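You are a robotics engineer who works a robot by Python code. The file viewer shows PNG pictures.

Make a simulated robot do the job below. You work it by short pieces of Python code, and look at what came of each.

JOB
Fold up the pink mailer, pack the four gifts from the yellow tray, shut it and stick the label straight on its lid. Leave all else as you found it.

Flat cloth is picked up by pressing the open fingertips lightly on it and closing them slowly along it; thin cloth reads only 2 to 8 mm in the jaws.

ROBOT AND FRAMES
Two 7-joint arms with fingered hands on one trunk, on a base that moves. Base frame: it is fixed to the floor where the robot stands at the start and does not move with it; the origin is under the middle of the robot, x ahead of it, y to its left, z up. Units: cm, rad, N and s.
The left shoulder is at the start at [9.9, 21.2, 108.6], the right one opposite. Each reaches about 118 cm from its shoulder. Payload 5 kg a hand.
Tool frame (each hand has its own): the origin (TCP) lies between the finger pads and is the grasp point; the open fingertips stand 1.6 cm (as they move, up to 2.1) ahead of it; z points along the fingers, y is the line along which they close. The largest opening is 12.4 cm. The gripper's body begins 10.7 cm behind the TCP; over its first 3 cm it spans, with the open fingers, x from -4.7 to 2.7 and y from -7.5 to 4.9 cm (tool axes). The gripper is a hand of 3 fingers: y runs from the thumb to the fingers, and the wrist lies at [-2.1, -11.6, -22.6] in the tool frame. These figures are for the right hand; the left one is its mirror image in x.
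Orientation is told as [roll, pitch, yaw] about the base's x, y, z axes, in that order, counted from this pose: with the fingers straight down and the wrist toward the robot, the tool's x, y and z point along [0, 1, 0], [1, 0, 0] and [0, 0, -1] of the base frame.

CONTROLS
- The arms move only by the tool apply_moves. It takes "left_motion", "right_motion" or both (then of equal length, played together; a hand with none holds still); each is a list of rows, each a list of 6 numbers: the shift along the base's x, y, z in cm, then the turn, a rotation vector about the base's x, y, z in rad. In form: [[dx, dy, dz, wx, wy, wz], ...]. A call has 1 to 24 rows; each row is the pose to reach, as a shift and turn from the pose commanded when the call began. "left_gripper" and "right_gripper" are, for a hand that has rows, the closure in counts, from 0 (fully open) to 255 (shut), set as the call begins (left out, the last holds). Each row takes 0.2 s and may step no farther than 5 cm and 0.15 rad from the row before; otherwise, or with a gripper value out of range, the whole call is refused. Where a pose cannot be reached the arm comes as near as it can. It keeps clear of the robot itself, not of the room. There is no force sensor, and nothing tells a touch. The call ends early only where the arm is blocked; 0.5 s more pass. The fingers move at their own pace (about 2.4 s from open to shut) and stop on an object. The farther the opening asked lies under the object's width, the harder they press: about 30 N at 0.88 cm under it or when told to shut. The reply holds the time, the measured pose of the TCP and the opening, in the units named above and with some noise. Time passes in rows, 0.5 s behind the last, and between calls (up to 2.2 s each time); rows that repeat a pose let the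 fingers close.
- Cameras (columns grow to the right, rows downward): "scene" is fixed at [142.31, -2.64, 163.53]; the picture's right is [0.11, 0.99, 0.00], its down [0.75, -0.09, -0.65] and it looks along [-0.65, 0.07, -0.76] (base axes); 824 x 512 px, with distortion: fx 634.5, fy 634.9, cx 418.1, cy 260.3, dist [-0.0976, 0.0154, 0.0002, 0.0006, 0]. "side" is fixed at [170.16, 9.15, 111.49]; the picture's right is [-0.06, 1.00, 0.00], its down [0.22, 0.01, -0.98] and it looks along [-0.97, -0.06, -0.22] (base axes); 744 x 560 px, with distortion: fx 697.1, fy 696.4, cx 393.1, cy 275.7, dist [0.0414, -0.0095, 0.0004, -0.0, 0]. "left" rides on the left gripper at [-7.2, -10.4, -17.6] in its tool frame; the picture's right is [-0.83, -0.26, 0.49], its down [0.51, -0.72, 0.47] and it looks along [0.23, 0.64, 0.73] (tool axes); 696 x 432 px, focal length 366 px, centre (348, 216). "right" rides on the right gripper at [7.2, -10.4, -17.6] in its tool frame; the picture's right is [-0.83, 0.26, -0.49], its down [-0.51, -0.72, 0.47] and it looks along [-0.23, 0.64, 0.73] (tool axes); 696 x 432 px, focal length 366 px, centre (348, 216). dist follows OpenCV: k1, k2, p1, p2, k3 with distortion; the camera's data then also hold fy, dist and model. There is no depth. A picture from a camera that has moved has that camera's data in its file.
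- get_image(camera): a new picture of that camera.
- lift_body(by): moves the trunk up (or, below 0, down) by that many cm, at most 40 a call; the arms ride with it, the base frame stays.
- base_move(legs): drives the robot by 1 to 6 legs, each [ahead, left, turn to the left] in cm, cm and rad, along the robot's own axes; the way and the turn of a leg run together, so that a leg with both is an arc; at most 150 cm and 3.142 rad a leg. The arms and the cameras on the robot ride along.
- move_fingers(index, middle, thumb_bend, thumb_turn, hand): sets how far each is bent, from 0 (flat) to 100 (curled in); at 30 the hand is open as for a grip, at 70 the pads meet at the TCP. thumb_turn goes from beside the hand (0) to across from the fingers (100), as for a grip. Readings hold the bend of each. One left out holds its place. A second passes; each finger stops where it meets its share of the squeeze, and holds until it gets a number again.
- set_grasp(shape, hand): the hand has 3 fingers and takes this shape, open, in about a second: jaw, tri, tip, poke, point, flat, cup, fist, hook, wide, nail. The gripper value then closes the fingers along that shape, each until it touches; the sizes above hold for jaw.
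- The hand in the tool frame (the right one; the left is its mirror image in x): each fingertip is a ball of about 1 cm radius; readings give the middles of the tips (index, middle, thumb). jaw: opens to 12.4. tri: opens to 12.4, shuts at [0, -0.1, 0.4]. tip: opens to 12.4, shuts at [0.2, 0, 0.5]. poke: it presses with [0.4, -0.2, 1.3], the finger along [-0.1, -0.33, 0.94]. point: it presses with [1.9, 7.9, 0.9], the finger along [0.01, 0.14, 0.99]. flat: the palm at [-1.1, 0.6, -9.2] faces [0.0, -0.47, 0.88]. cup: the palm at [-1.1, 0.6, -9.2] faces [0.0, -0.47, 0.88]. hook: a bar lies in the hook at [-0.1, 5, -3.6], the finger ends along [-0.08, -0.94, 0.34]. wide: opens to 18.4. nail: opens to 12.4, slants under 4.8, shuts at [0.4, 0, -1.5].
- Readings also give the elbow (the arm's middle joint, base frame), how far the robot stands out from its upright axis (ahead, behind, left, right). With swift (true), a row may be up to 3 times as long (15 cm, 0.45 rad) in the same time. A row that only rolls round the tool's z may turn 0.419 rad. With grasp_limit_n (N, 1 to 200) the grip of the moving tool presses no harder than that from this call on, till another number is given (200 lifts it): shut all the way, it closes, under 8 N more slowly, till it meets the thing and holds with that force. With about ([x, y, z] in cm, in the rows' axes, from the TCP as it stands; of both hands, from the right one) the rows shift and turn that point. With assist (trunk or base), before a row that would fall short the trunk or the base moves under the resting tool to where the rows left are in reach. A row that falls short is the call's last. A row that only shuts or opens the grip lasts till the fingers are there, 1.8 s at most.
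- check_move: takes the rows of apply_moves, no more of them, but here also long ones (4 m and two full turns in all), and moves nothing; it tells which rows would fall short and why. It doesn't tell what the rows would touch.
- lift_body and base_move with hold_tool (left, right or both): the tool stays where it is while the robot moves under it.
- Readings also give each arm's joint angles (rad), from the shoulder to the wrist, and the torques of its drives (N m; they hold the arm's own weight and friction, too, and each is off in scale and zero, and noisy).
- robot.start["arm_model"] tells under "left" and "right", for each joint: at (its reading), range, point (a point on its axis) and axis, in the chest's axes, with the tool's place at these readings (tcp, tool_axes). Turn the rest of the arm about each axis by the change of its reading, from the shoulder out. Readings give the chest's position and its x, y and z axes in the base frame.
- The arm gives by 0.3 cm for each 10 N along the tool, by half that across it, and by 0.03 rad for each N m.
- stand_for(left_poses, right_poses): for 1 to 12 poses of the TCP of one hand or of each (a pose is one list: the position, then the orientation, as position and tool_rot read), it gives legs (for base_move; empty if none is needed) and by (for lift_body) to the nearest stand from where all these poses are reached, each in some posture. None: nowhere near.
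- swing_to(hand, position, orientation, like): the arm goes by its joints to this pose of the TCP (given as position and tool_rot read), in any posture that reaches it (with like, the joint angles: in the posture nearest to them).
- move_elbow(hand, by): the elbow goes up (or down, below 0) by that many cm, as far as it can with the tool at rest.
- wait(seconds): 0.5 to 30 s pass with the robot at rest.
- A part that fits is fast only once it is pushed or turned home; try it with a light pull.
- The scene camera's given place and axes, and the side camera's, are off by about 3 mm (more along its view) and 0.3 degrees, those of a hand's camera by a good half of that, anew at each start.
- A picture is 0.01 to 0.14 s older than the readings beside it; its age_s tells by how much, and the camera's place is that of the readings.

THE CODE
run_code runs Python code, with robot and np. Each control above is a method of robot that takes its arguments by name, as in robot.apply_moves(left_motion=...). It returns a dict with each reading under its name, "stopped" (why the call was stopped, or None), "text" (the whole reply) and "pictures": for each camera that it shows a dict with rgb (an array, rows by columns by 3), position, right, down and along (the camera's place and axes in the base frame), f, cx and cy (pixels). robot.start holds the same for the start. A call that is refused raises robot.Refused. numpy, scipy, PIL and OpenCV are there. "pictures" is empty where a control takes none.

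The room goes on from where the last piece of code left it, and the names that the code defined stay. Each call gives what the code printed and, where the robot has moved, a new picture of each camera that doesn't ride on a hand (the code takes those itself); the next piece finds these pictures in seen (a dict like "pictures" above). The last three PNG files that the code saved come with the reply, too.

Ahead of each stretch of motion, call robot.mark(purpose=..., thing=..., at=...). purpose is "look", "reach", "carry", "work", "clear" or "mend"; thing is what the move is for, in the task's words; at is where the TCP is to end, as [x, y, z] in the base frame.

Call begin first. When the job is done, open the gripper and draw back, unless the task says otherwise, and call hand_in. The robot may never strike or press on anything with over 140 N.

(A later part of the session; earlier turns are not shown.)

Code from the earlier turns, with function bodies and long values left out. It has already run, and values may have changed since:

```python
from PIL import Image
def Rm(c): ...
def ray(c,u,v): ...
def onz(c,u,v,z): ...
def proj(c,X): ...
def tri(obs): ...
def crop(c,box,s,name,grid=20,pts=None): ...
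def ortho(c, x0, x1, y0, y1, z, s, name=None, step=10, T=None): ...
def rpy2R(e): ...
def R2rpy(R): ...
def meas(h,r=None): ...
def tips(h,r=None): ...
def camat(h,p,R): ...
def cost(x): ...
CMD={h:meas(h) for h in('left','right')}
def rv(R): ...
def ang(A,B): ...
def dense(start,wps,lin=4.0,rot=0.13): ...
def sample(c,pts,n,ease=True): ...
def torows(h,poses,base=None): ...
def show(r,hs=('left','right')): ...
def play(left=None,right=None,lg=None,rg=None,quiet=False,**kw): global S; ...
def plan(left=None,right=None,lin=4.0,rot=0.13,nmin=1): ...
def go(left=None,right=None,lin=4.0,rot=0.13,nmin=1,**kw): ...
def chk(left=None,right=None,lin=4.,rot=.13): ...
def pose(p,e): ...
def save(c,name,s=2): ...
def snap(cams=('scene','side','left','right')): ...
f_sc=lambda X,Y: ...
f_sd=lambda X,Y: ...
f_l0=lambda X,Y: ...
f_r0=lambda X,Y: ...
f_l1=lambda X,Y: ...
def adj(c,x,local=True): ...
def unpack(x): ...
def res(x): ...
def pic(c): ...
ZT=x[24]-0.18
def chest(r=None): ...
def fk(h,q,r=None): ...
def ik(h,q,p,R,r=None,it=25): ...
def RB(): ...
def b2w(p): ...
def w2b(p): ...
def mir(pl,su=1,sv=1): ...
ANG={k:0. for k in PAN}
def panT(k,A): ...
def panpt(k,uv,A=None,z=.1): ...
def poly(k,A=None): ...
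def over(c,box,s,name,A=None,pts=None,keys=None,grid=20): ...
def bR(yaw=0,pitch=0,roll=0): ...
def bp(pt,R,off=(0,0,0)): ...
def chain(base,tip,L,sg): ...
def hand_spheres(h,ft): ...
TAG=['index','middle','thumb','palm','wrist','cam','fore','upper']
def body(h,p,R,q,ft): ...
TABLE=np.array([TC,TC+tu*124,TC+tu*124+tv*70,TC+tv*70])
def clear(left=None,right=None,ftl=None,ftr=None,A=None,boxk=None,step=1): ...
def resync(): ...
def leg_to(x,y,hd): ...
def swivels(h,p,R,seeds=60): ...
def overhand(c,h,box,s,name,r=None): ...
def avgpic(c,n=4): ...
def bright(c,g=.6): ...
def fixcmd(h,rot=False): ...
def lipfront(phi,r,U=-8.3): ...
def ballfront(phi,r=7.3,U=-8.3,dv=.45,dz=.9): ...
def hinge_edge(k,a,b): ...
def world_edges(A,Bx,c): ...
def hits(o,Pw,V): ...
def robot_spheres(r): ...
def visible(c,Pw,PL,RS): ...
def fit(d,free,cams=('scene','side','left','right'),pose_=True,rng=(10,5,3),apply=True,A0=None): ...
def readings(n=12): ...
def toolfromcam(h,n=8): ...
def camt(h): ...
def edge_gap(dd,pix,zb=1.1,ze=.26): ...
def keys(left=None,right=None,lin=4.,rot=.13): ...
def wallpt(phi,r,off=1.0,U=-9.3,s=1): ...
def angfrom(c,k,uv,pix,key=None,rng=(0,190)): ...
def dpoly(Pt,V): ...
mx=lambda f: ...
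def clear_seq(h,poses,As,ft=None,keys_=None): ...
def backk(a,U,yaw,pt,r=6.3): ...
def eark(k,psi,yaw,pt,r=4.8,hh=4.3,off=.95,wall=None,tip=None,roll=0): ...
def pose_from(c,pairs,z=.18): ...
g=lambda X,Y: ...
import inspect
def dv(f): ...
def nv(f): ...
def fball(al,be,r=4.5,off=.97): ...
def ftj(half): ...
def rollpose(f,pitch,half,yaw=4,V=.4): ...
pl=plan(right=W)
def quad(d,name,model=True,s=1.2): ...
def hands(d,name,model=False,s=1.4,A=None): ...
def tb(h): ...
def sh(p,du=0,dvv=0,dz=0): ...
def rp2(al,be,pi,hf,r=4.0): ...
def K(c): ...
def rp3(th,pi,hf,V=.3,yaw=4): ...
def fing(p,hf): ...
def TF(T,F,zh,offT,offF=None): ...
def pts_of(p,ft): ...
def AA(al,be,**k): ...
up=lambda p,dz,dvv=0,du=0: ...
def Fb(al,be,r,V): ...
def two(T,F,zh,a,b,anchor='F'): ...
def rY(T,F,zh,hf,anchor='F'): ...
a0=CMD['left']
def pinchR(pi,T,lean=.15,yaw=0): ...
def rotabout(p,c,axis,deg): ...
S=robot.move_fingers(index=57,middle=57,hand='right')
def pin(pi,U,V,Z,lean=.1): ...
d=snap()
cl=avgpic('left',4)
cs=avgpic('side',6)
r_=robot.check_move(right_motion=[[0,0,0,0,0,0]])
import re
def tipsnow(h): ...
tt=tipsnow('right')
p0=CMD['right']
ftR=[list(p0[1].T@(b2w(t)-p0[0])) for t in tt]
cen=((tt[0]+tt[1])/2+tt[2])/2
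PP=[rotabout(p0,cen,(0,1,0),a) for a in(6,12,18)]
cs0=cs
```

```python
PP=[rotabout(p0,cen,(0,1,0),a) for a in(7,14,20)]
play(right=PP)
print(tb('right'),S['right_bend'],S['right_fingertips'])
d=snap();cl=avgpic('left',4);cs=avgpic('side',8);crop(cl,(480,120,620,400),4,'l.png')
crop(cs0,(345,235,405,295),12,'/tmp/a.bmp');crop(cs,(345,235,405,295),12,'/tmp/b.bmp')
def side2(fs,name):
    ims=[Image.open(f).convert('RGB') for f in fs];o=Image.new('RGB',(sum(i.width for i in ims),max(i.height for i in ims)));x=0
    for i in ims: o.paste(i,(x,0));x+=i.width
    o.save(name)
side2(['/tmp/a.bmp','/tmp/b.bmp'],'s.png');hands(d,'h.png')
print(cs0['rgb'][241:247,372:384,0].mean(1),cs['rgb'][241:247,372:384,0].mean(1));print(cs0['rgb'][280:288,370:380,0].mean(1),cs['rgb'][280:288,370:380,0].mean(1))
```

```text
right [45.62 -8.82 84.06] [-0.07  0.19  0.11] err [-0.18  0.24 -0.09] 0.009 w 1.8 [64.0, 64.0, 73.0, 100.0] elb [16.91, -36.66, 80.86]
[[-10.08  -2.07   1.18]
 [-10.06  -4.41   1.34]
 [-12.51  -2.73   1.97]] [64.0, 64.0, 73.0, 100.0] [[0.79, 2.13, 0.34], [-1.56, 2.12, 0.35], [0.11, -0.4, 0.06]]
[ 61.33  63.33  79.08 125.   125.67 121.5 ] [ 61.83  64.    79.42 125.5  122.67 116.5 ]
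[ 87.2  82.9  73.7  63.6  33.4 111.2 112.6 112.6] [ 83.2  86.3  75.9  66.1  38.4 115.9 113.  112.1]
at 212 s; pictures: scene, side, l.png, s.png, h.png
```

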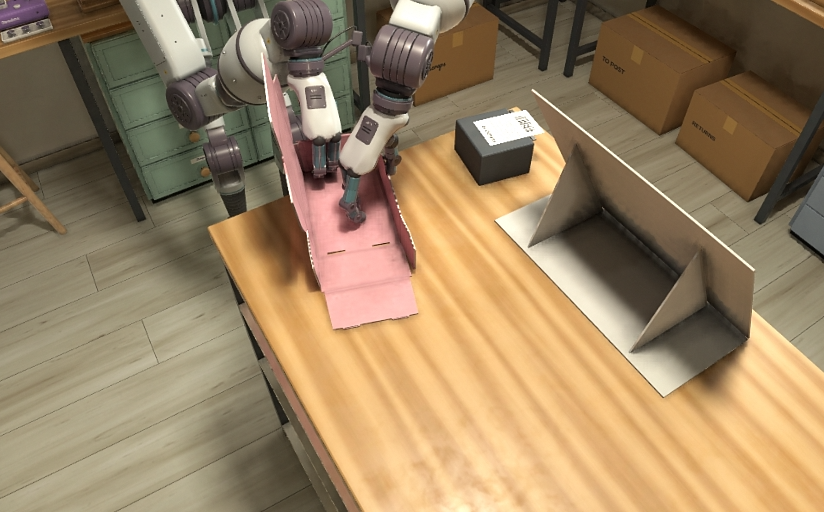

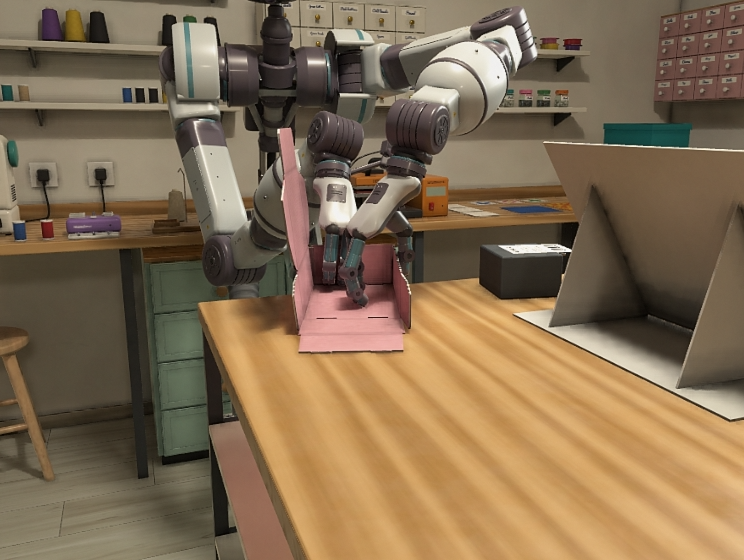

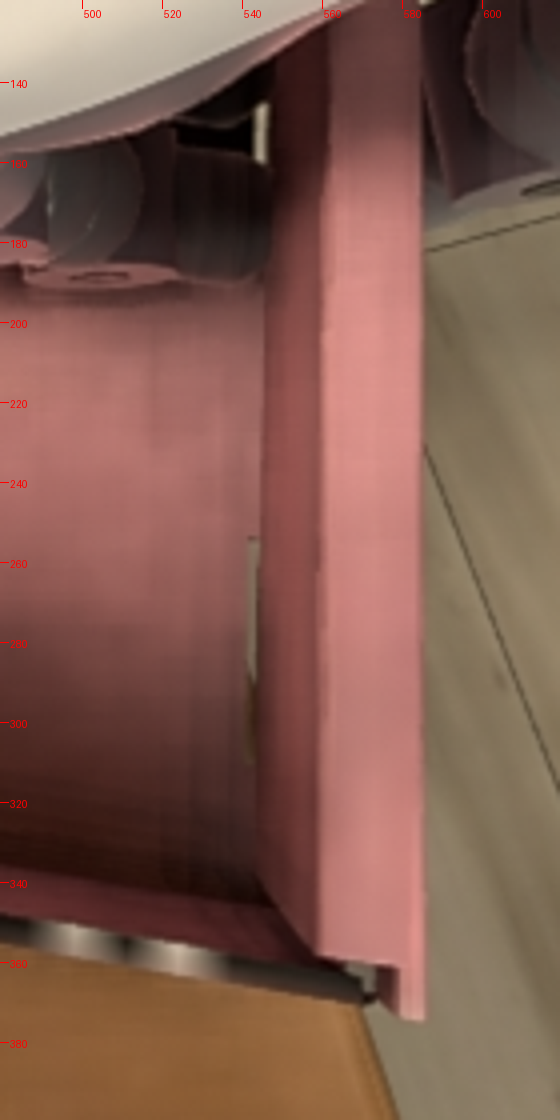

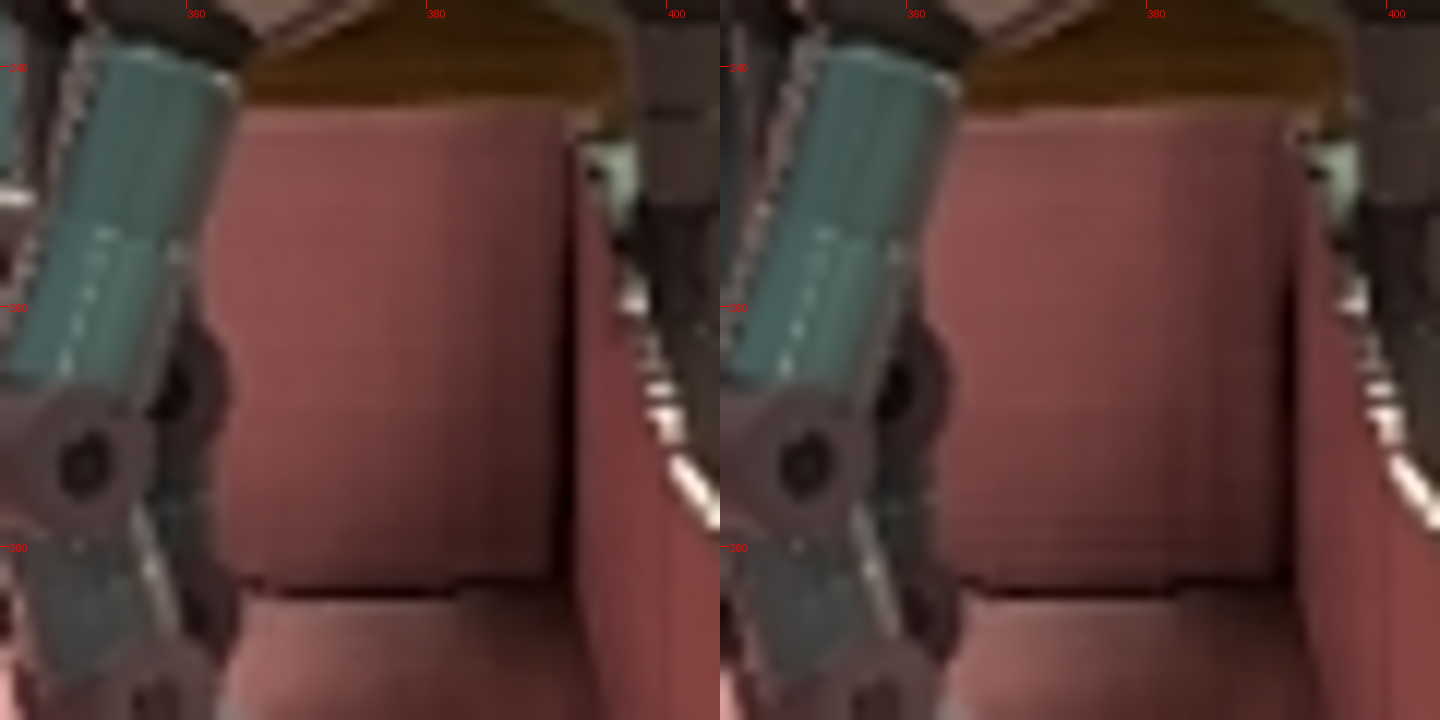

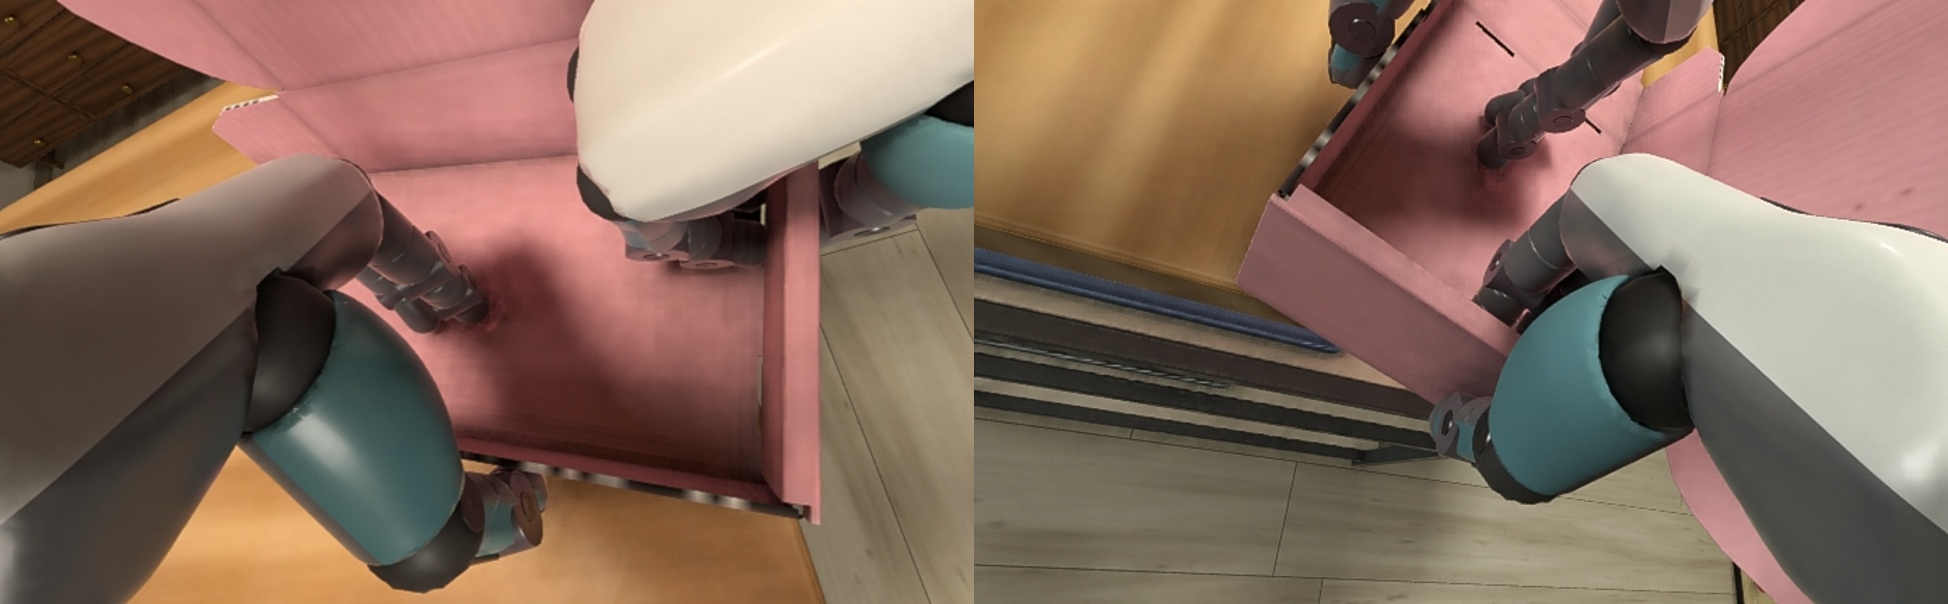

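```python
robot.mark(purpose='clear',thing='near side wall of the pink mailer',at=list(map(float,CMD['right'][0])))
S=robot.move_fingers(index=52,middle=52,hand='right');print(tb('right'),S['right_bend'],S['right_fingertips'],tipsnow('right'))
d=snap();cl=avgpic('left',4);cs=avgpic('side',8);crop(cl,(480,120,620,400),4,'l.png');crop(cs,(305,235,405,295),12,'s.png')
```

```text
[[ -8.08  -1.99   1.33]
 [ -8.15  -4.46   1.55]
 [-12.63  -2.64   2.35]] [52.0, 52.0, 72.0, 100.0] [[0.83, 4.0, 0.33], [-1.65, 3.89, 0.3], [0.16, -0.66, 0.19]] [[ -8.33  -2.11   1.  ]
 [ -8.38  -4.52   1.2 ]
 [-12.73  -2.85   2.  ]]
at 214 s; pictures: scene, side, l.png, s.png
```

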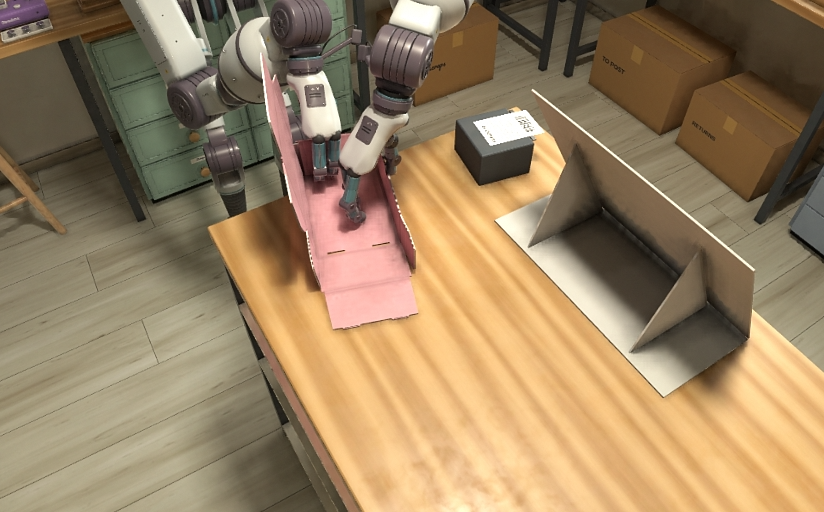

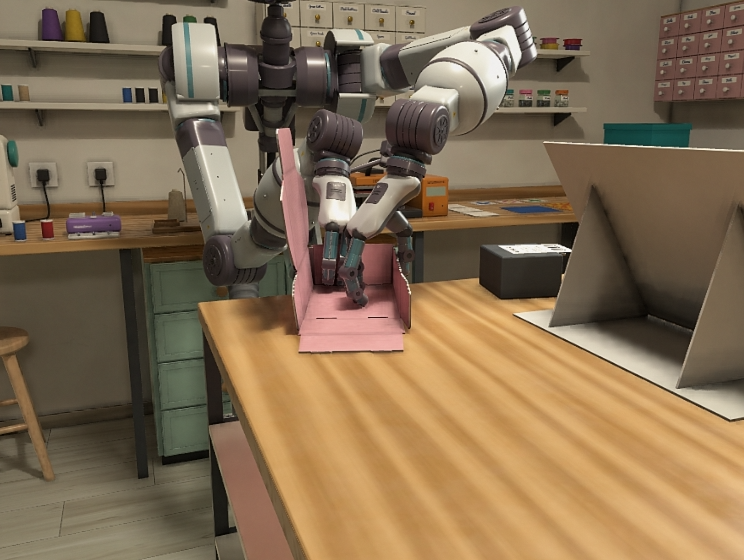

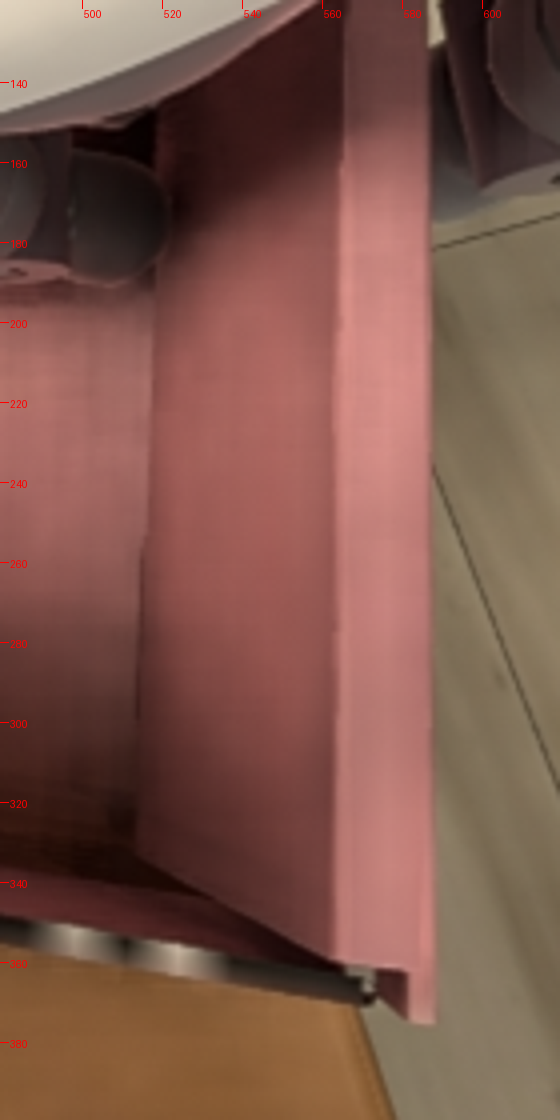

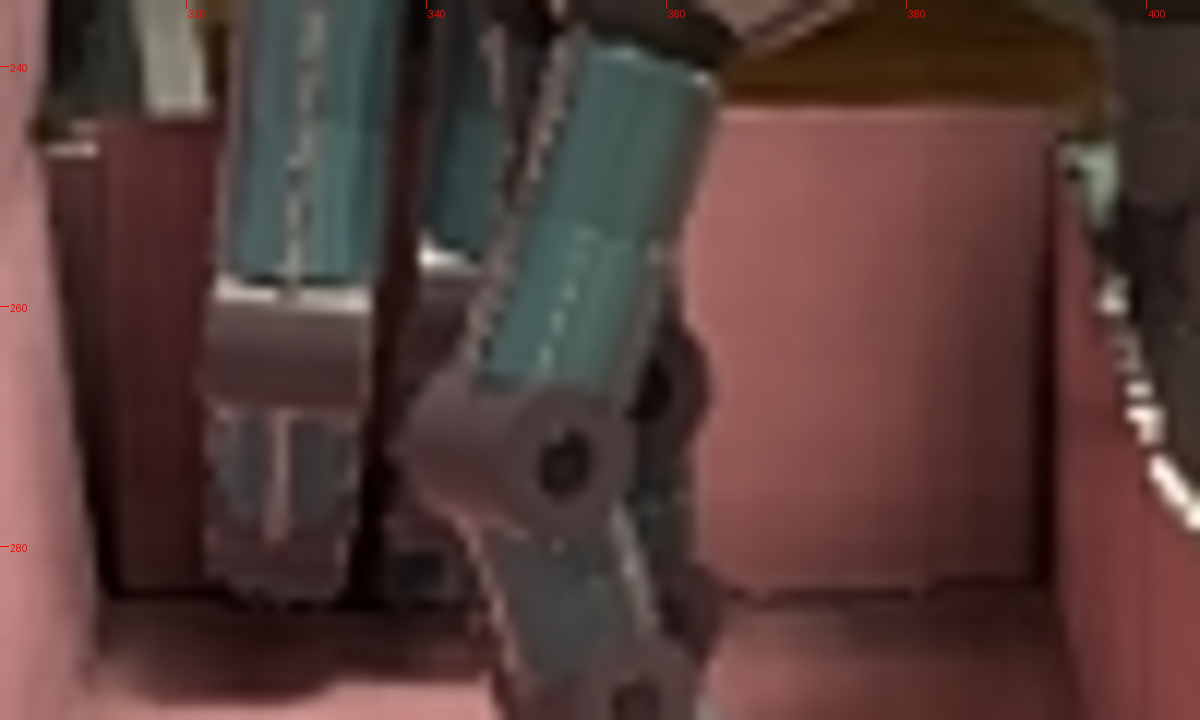

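```python
fit(d,['front','back','lid'],A0={**ANG,'outN':90,'brN':82,'inN':86})
print([ (v, round(float(np.interp(v,*np.array(sorted([w2b(p)[[1,0]] for p in TABLE if w2b(p)[0]<25],key=lambda a:a[0])).T)),1)) for v in(-7.4,0,4.5,7.4)])
tt=tipsnow('right');print(tt)
ftS=[[-.8,1.0,.5],[1.6,1.0,.5],[0,-1.1,.3]]
ftRp=[[.8,2.1,.34],[-1.56,2.1,.35],[.1,-.4,.06]]
def LRdist(pl,ftl,pr,ftr):
    B=[]
    for h,p,ft in(('left',pl,ftl),('right',pr,ftr)):
        q=np.array(S[h+'_joint angles'])
        for pp in sample(*dense(CMD[h],[p]),6): q,e=ik(h,q,*pp)
        B.append(body(h,p[0],p[1],q,hand_spheres(h,ft)))
    a,b=B;D=np.linalg.norm(a[:,None,:3]-b[None,:,:3],axis=2)-a[:,None,3]-b[None,:,3];j,k=np.unravel_index(D.argmin(),D.shape)
    return round(float(D[j,k]),1),TAG[int(a[j,4])],TAG[int(b[k,4])]
for pr in(11,-5,-15):
  PRr=pin(pr,-12.3,-3.0,1.9,.05)
  for yaw,pi in((-90,0),(-90,-15),(-90,-25),(-105,-15),(-105,-25),(-75,-20)):
    PLl=bp((-10.8,4.6,8.6),bR(yaw,pi),ftS[0]);print(pr,yaw,pi,LRdist(PLl,ftS,PRr,ftRp),pts_of(PLl,ftS).tolist())
```

```text
fit n 1241 med 0.63 shift [-0.07 -0.03] dth 0.08 {'front': (np.float64(88.8), np.float64(0.2)), 'back': (np.float64(85.1), np.float64(0.2)), 'lid': (np.float64(-2.6), np.float64(0.3))}
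[(-7.4, -6.6), (0, -9.1), (4.5, -10.6), (7.4, -11.6)]
[[ -8.66  -2.13   0.9 ]
 [ -8.62  -4.45   1.3 ]
 [-12.66  -2.8    2.  ]]
11 -90 0 (-0.3, 'middle', 'palm') [[-10.8, 4.6, 8.6], [-8.4, 4.6, 8.6], [-10.0, 6.7, 8.8]]
11 -90 -15 (0.9, 'middle', 'palm') [[-10.8, 4.6, 8.6], [-8.4, 4.6, 8.6], [-10.0, 6.68, 8.25]]
11 -90 -25 (1.9, 'middle', 'palm') [[-10.8, 4.6, 8.6], [-8.4, 4.6, 8.6], [-10.0, 6.59, 7.89]]
11 -105 -15 (0.4, 'middle', 'palm') [[-10.8, 4.6, 8.6], [-8.48, 3.98, 8.6], [-9.49, 6.4, 8.25]]
11 -105 -25 (1.3, 'middle', 'palm') [[-10.8, 4.6, 8.6], [-8.48, 3.98, 8.6], [-9.51, 6.31, 7.89]]
11 -75 -20 (2.1, 'middle', 'palm') [[-10.8, 4.6, 8.6], [-8.48, 5.22, 8.6], [-10.56, 6.78, 8.07]]
-5 -90 0 (-0.1, 'middle', 'index') [[-10.8, 4.6, 8.6], [-8.4, 4.6, 8.6], [-10.0, 6.7, 8.8]]
-5 -90 -15 (1.3, 'middle', 'palm') [[-10.8, 4.6, 8.6], [-8.4, 4.6, 8.6], [-10.0, 6.68, 8.25]]
-5 -90 -25 (2.2, 'middle', 'index') [[-10.8, 4.6, 8.6], [-8.4, 4.6, 8.6], [-10.0, 6.59, 7.89]]
-5 -105 -15 (0.6, 'middle', 'palm') [[-10.8, 4.6, 8.6], [-8.48, 3.98, 8.6], [-9.49, 6.4, 8.25]]
-5 -105 -25 (1.6, 'middle', 'palm') [[-10.8, 4.6, 8.6], [-8.48, 3.98, 8.6], [-9.51, 6.31, 7.89]]
-5 -75 -20 (2.5, 'middle', 'index') [[-10.8, 4.6, 8.6], [-8.48, 5.22, 8.6], [-10.56, 6.78, 8.07]]
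-15 -90 0 (0.7, 'middle', 'index') [[-10.8, 4.6, 8.6], [-8.4, 4.6, 8.6], [-10.0, 6.7, 8.8]]
-15 -90 -15 (1.8, 'middle', 'index') [[-10.8, 4.6, 8.6], [-8.4, 4.6, 8.6], [-10.0, 6.68, 8.25]]
-15 -90 -25 (2.6, 'middle', 'index') [[-10.8, 4.6, 8.6], [-8.4, 4.6, 8.6], [-10.0, 6.59, 7.89]]
-15 -105 -15 (1.1, 'middle', 'index') [[-10.8, 4.6, 8.6], [-8.48, 3.98, 8.6], [-9.49, 6.4, 8.25]]
-15 -105 -25 (1.9, 'middle', 'index') [[-10.8, 4.6, 8.6], [-8.48, 3.98, 8.6], [-9.51, 6.31, 7.89]]
-15 -75 -20 (3.0, 'middle', 'index') [[-10.8, 4.6, 8.6], [-8.48, 5.22, 8.6], [-10.56, 6.78, 8.07]]
at 214 s; pictures: scene, side
```

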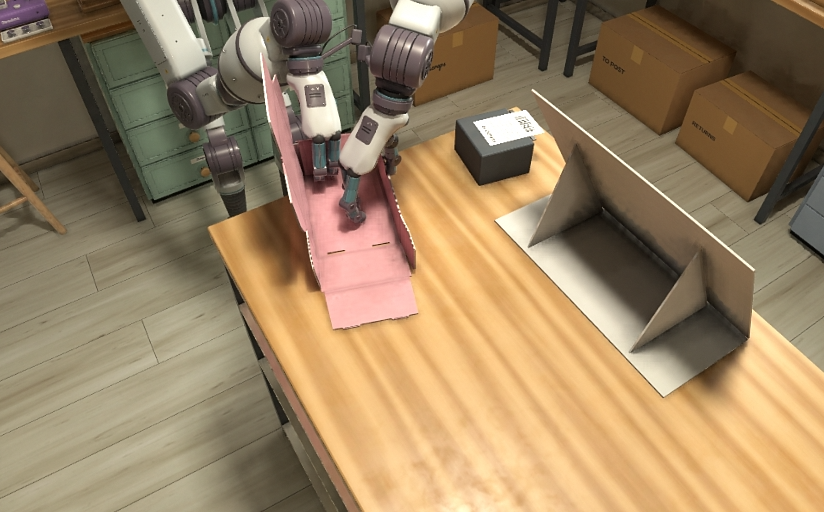

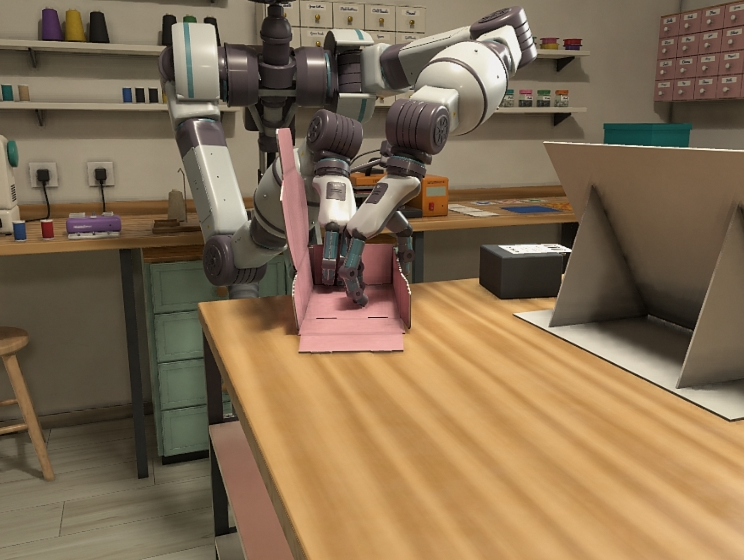

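```python
ftP=[[-.82,4.3,.5],[1.6,4.3,.48],[0,-4.4,.38]]
for pr in(-8,-15):
  PRr=pin(pr,-12.3,-3.0,1.7,.05)
  for yaw,pi in((-15,10),(-30,10),(-45,10),(-30,5)):
    PLl=bp((-10.8,4.8,8.7),bR(yaw,pi),ftP[2]);print(pr,yaw,pi,LRdist(PLl,ftP,PRr,ftRp),pts_of(PLl,ftP).tolist())
PLl=bp((-10.8,4.8,8.7),bR(-28,9),ftP[2])
chk(left=[up(CMD['left'],7),up(PLl,2),PLl])
```

```text
-8 -15 10 (3.0, 'thumb', 'palm') [[-2.76, 1.8, 7.07], [-2.13, 4.13, 7.09], [-10.8, 4.8, 8.7]]
-8 -30 10 (2.3, 'index', 'index') [[-3.81, -0.18, 7.07], [-2.6, 1.91, 7.09], [-10.8, 4.8, 8.7]]
-8 -45 10 (0.5, 'index', 'index') [[-5.34, -1.82, 7.07], [-3.62, -0.11, 7.09], [-10.8, 4.8, 8.7]]
-8 -30 5 (2.4, 'index', 'index') [[-3.71, -0.24, 7.82], [-2.5, 1.86, 7.84], [-10.8, 4.8, 8.7]]
-15 -15 10 (3.1, 'thumb', 'palm') [[-2.76, 1.8, 7.07], [-2.13, 4.13, 7.09], [-10.8, 4.8, 8.7]]
-15 -30 10 (2.8, 'index', 'index') [[-3.81, -0.18, 7.07], [-2.6, 1.91, 7.09], [-10.8, 4.8, 8.7]]
-15 -45 10 (1.1, 'index', 'middle') [[-5.34, -1.82, 7.07], [-3.62, -0.11, 7.09], [-10.8, 4.8, 8.7]]
-15 -30 5 (3.0, 'index', 'index') [[-3.71, -0.24, 7.82], [-2.5, 1.86, 7.84], [-10.8, 4.8, 8.7]]
7 rows: left hand would fall short: row 7 (row 7: the arm would meet the other arm; short by 1.7 cm and 0.035 rad; the last pose is in reach with the trunk moved by -5.0 cm; with assist the robot looks for a place from which the rows are in reach)
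left fingertips at the last pose, as now bent (base frame): [[55.0, -5.6, 88.9], [56.7, -3.6, 89.2], [46.5, -1.8, 91.2]]
at 214 s; pictures: scene, side
```

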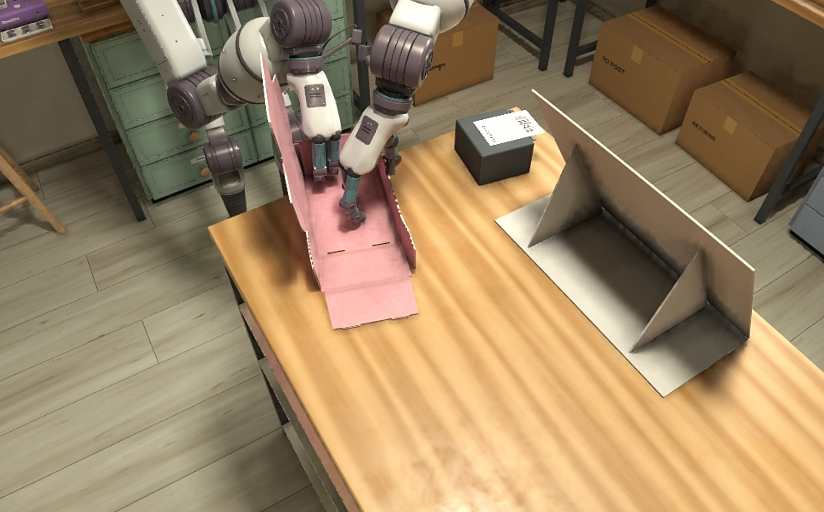

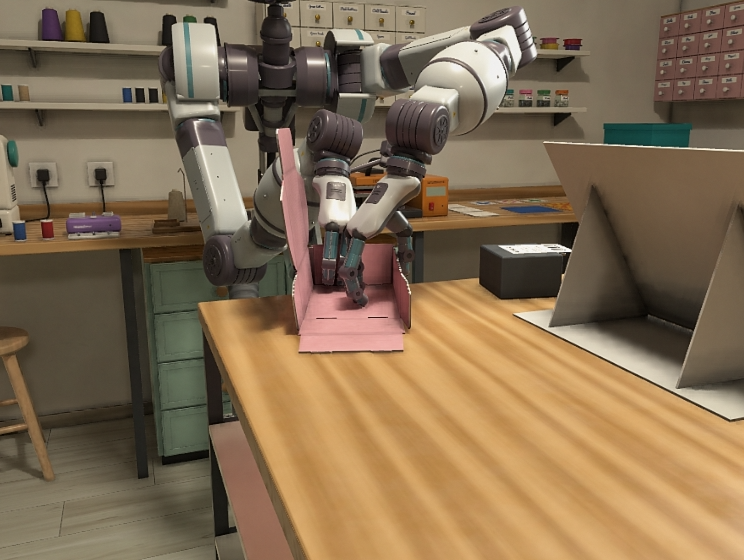

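```python
robot.mark(purpose='work',thing='near side wall of the pink mailer',at=list(map(float,CMD['right'][0])))
PP=[pin(-3,-12.45,-3.1,1.8,.06),pin(-17,-12.35,-3.2,1.55,.04)]
print([pts_of(p,S['right_fingertips']).tolist() for p in PP])
play(**keys(right=PP,rot=.14))
play(right=[pin(-17,-12.35,-3.2,1.55,.04)]*2+[pin(-16,-12.35,-3.2,1.55,.04)]*2+[pin(-15,-12.35,-3.2,1.55,.04),pin(-13,-12.35,-3.2,1.6,.04),pin(-11,-12.35,-3.2,1.6,.04)],rg=255)
print(tb('right'),S['right_bend'],tipsnow('right'))
d=snap();cl=avgpic('left',4);cs1=avgpic('side',8);crop(cl,(480,120,620,400),4,'l.png')
fit(d,['front','back','lid'],A0={**ANG,'outN':90,'brN':88,'inN':92})
for yaw in(-20,-28,-36):
    PLl=bp((-10.8,5,8.7),bR(yaw,9),ftP[2]);chk(left=[up(CMD['left'],7),up(PLl,2),up(PLl,-1.5)])
```

```text
[[[-7.84, -2.29, 1.76], [-7.96, -4.76, 1.93], [-12.5, -2.95, 1.7]], [[-7.87, -2.38, 2.64], [-8.02, -4.86, 2.73], [-12.38, -3.04, 1.44]]]
right [45.9  -9.07 83.88] [-0.04 -0.3   0.12] err [ 0.01  0.13 -0.04] 0.008 w 3.12 [52.0, 52.0, 72.0, 100.0] elb [16.99, -47.51, 78.23]
right [45.63 -9.16 83.79] [-0.04 -0.19  0.1 ] err [-0.29  0.04 -0.12] 0.005 w 1.79 [61.0, 60.0, 72.0, 100.0] elb [16.98, -45.97, 78.39]
[[ -9.53  -2.32   1.77]
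 [ -9.35  -4.68   1.96]
 [-11.83  -3.     1.78]] [61.0, 60.0, 72.0, 100.0] [[ -9.38  -2.25   1.9 ]
 [ -9.23  -4.58   2.1 ]
 [-11.67  -2.91   1.8 ]]
fit n 1382 med 0.59 shift [ 0.46 -0.04] dth 0.71 {'front': (np.float64(89.6), np.float64(0.1)), 'back': (np.float64(85.1), np.float64(0.1)), 'lid': (np.float64(-2.0), np.float64(0.2))}
8 rows: every row is in reach
left fingertips at the last pose, as now bent (base frame): [[56.0, -4.1, 87.4], [57.5, -1.8, 87.7], [47.2, -1.7, 89.7]]
7 rows: every row is in reach
left fingertips at the last pose, as now bent (base frame): [[55.5, -5.4, 87.4], [57.3, -3.4, 87.7], [47.1, -1.8, 89.7]]
6 rows: every row is in reach
left fingertips at the last pose, as now bent (base frame): [[54.8, -6.7, 87.4], [56.9, -4.9, 87.7], [46.9, -2.0, 89.7]]
at 217 s; pictures: scene, side, l.png
```

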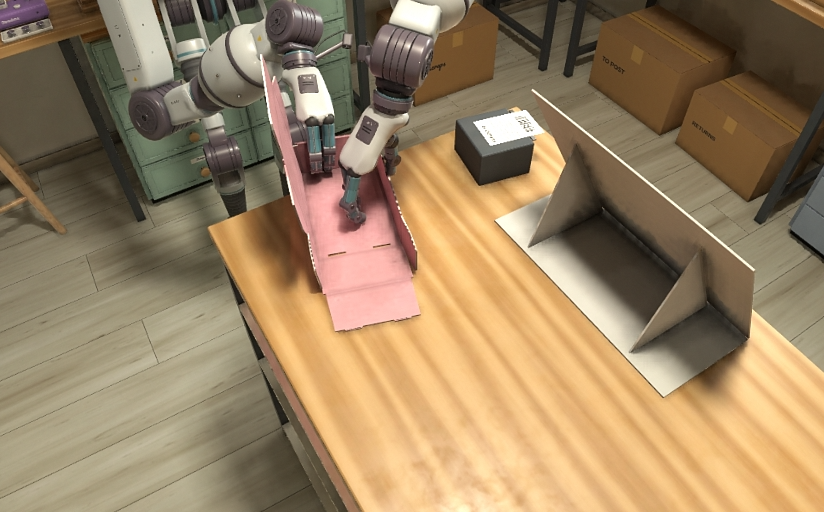

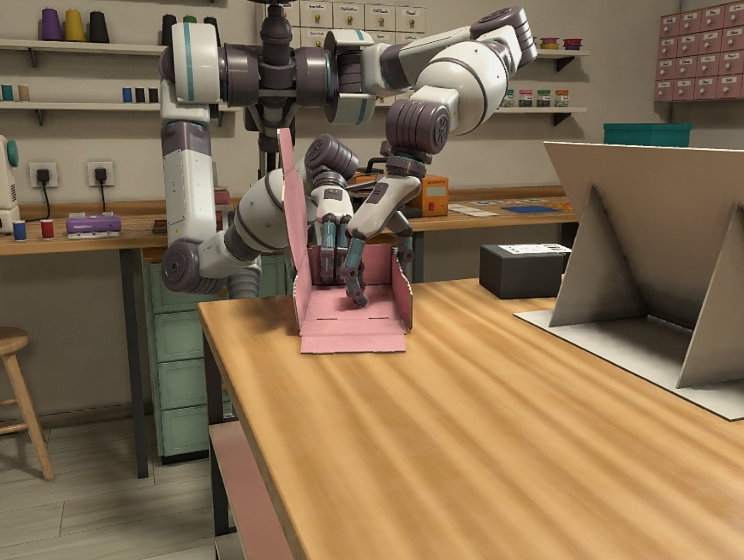

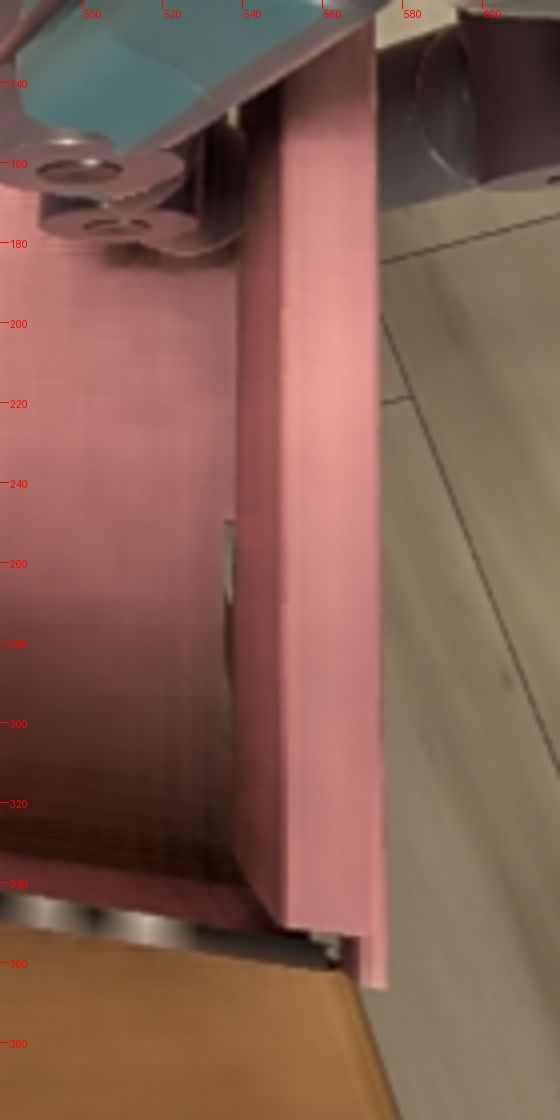

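```python
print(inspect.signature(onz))
for px in((550,200),(574,200),(550.5,290),(574.8,290),(551,350),(575.5,366)): print(px,w2b(onz(cl,px,ZT+7.7)).round(2))
PLl=bp((-10.85,4.9,8.75),bR(-26,9),ftP[2])
robot.mark(purpose='reach',thing='top of the near side wall',at=list(map(float,PLl[0])))
a0=CMD['left'];L1=up(a0,3.0,.6);L2=up(a0,6.2,1.2)
pl=plan(left=[L2,up(PLl,2.6,.5),up(PLl,1.0)]);CM=CMD['left'];CMD['left']=L1;pl=plan(left=[L2,up(PLl,2.6,.5),up(PLl,1.0)],lin=3.5);CMD['left']=CM
clear(left=[L1]+pl['left'],ftl=ftP,boxk=['front','lid','brN','inN','dustN']);clear(left=[L1]+pl['left'][:3],boxk=['front','lid','brN','inN','dustN'])
```

```text
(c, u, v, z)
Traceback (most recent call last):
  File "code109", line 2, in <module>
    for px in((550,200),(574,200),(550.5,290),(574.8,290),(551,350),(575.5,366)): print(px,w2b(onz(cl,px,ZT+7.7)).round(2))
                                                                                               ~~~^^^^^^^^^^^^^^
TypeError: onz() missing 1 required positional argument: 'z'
at 217 s; pictures: none, as the robot has not moved
```

```python
for px in((550,200),(574,200),(550.5,290),(574.8,290),(551,350),(575.5,366)): print(px,w2b(onz(cl,*px,ZT+7.7)).round(2))
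PLl=bp((-10.85,4.9,8.75),bR(-26,9),ftP[2])
a0=CMD['left'];L1=up(a0,3.0,.6);L2=up(a0,6.2,1.2)
CM=CMD['left'];CMD['left']=L1;pl=plan(left=[L2,up(PLl,2.6,.5),up(PLl,1.0)],lin=3.5);CMD['left']=CM
clear(left=[L1]+pl['left'],ftl=ftP,boxk=['front','lid','brN','inN','dustN']);clear(left=[L1]+pl['left'][:3],boxk=['front','lid','brN','inN','dustN'])
```

```text
(550, 200) [-10.75   1.6    7.7 ]
(574, 200) [-11.55   1.6    7.7 ]
(550.5, 290) [-10.79   5.07   7.7 ]
(574.8, 290) [-11.57   4.99   7.7 ]
(551, 350) [-10.83   7.2    7.7 ]
(575.5, 366) [-11.58   7.6    7.7 ]
left q [ 2.5   0.58 -2.31  1.83  1.53 -0.59  0.58] elbow [ 12.1   23.91 137.52]
{'l:table': (3.2, 'index', 0), 'l:front': (1.5, 'middle', 1), 'l:lid': (6.7, 'index', 6), 'l:brN': (1.1, 'thumb', 6), 'l:inN': (1.1, 'thumb', 6), 'L-R': (3.5, 'thumb', 'palm', 6)}
left q [ 2.38  0.58 -2.15  1.62  1.86 -0.78 -0.09] elbow [ 13.68  24.15 133.37]
{'l:table': (2.4, 'index', 0), 'l:front': (0.7, 'thumb', 0), 'l:lid': (6.9, 'middle', 0), 'l:brN': (5.0, 'thumb', 3), 'l:inN': (5.0, 'thumb', 3), 'L-R': (7.0, 'index', 'middle', 3)}
at 217 s; pictures: none, as the robot has not moved
```

```python
robot.mark(purpose='reach',thing='top of the near side wall',at=list(map(float,PLl[0])))
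play(left=[L1],quiet=True)
play(**pl,lg=120,grasp_limit_n=200)
print(tb('left'),S['left_bend'],S['left_fingertips'],tb('right'))
d=snap();fit(d,['front','back','lid'])
hands(d,'h.png',True)
```

```text
left [50.2  -2.6  91.49] [ 0.    0.15 -0.34] err [-0.35  0.02 -0.05] 0.006 w 6.59 [48.0, 49.0, 49.0, 100.0] elb [10.77, 26.76, 133.32]
[[ -3.88   0.48   8.19]
 [ -2.92   2.63   8.32]
 [-11.14   4.92   9.67]] [48.0, 49.0, 49.0, 100.0] [[-0.81, 4.27, 0.55], [1.54, 4.16, 0.45], [-0.03, -4.33, 0.38]] [[ -9.54  -2.1    1.87]
 [ -9.61  -4.43   2.15]
 [-11.96  -2.79   1.83]]
fit n 1362 med 0.64 shift [ 0.29 -0.07] dth -0.73 {'front': (np.float64(90.9), np.float64(0.2)), 'back': (np.float64(83.9), np.float64(0.2)), 'lid': (np.float64(-0.3), np.float64(0.3))}
at 220 s; pictures: scene, side, h.png
```

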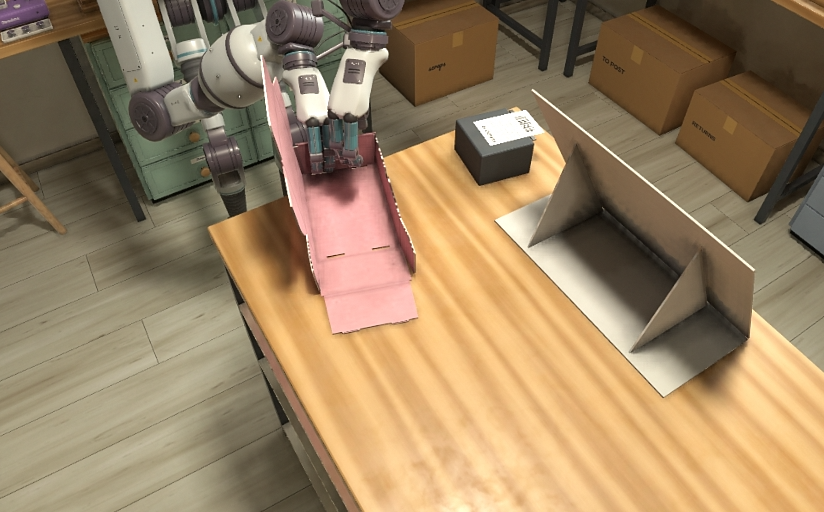

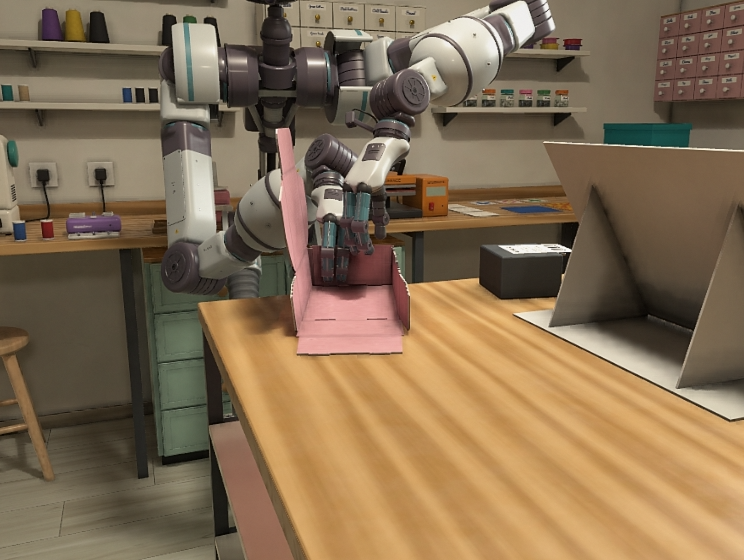

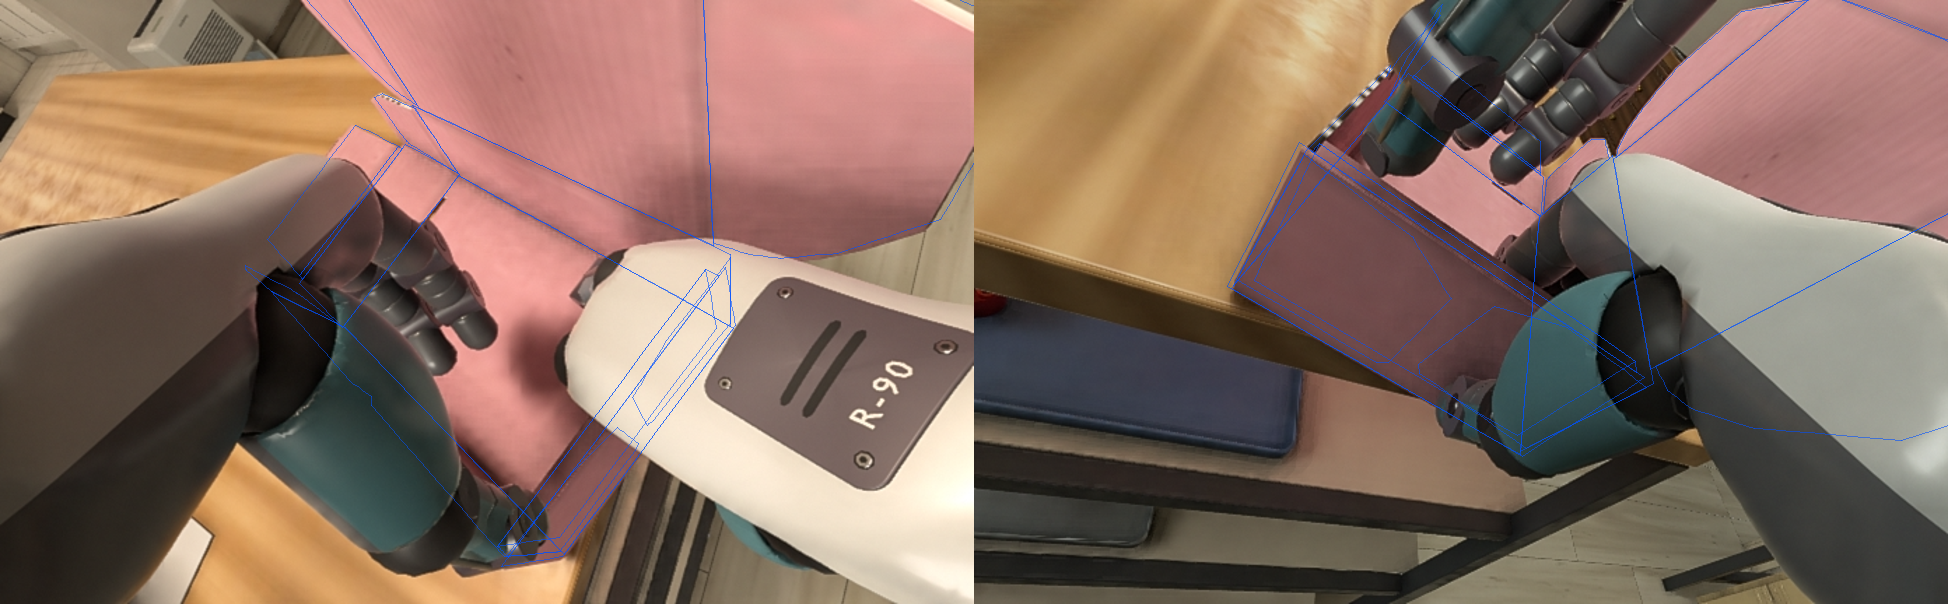

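```python
cl=avgpic('left',4);cr=avgpic('right',4)
th=tips('left')[2]
over(bright(cl,.7),(340,280,480,420),6,'l.png',keys=['brN'],pts=[th,th-[0,0,1.05],th-[0,0,2.0]],grid=10)
over(bright(cr,.7),(200,60,400,220),5,'r.png',keys=['brN'],pts=[th,th-[0,0,1.05],th-[0,0,2.0]],grid=10)
print(w2b(th))
```

```text
[-11.49   4.84   9.67]
at 220 s; pictures: l.png, r.png
```

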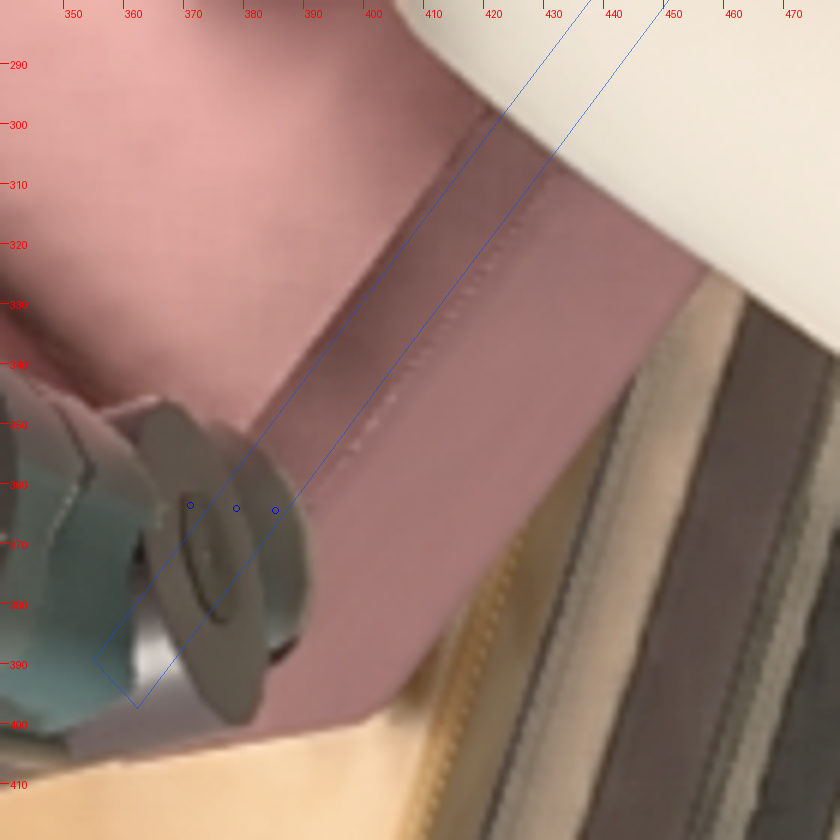

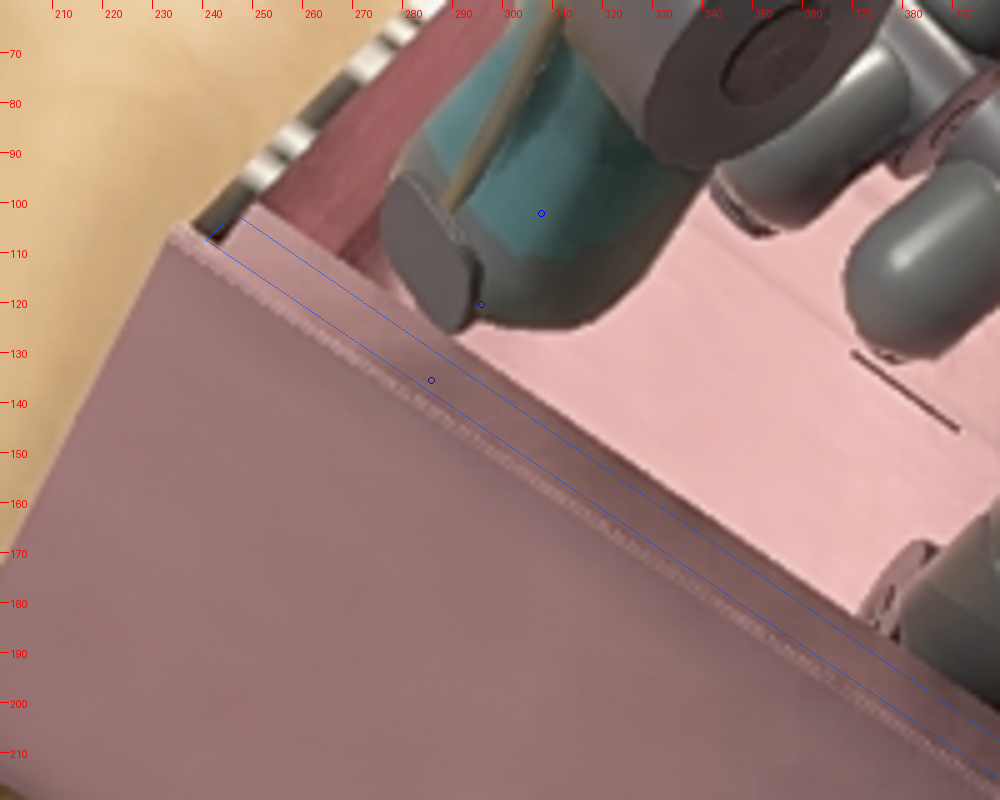

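```python
t=w2b(tips('left')[2]);p0=CMD['left'];du=-10.85-t[0]
def topz(n=8):
    c=avgpic('side',n);g=c['rgb'].astype(float);v=(g[236:250,388:393,0]-0*g[236:250,388:393,1]).mean(1);return c,v
csA=avgpic('side',8)
robot.mark(purpose='work',thing='top of the near side wall',at=list(map(float,up(p0,-2.2,0,du)[0])))
play(left=[up(p0,-.5,0,du),up(p0,-1.1,0,du),up(p0,-1.7,0,du),up(p0,-2.3,0,du)])
print(tb('left'),S['left_bend'],S['left_fingertips'],tb('right'),S['left_joint torques'])
d=snap();cl=avgpic('left',3);cr=avgpic('right',3);csB=avgpic('side',8)
crop(csA,(305,225,415,300),7,'/tmp/a.bmp');crop(csB,(305,225,415,300),7,'/tmp/b.bmp');side2(['/tmp/a.bmp','/tmp/b.bmp'],'s.png')
crop(bright(cr,.7),(200,60,400,220),5,'r.png')
```

```text
left [50.87 -2.7  90.28] [ 0.    0.18 -0.34] err [-0.31 -0.15  1.04] 0.019 w 6.78 [49.0, 49.0, 48.0, 100.0] elb [12.17, 25.78, 132.48]
[[ -3.54   0.33   6.89]
 [ -2.61   2.49   7.02]
 [-11.07   4.92   8.66]] [49.0, 49.0, 48.0, 100.0] [[-0.81, 4.27, 0.55], [1.54, 4.16, 0.45], [0.1, -4.67, 0.34]] [[ -9.95  -2.15   1.82]
 [ -9.99  -4.49   2.1 ]
 [-12.36  -2.88   1.78]] [26.64, -2.46, 9.97, -6.37, -0.17, -0.04, 0.28]
at 221 s; pictures: scene, side, s.png, r.png
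```

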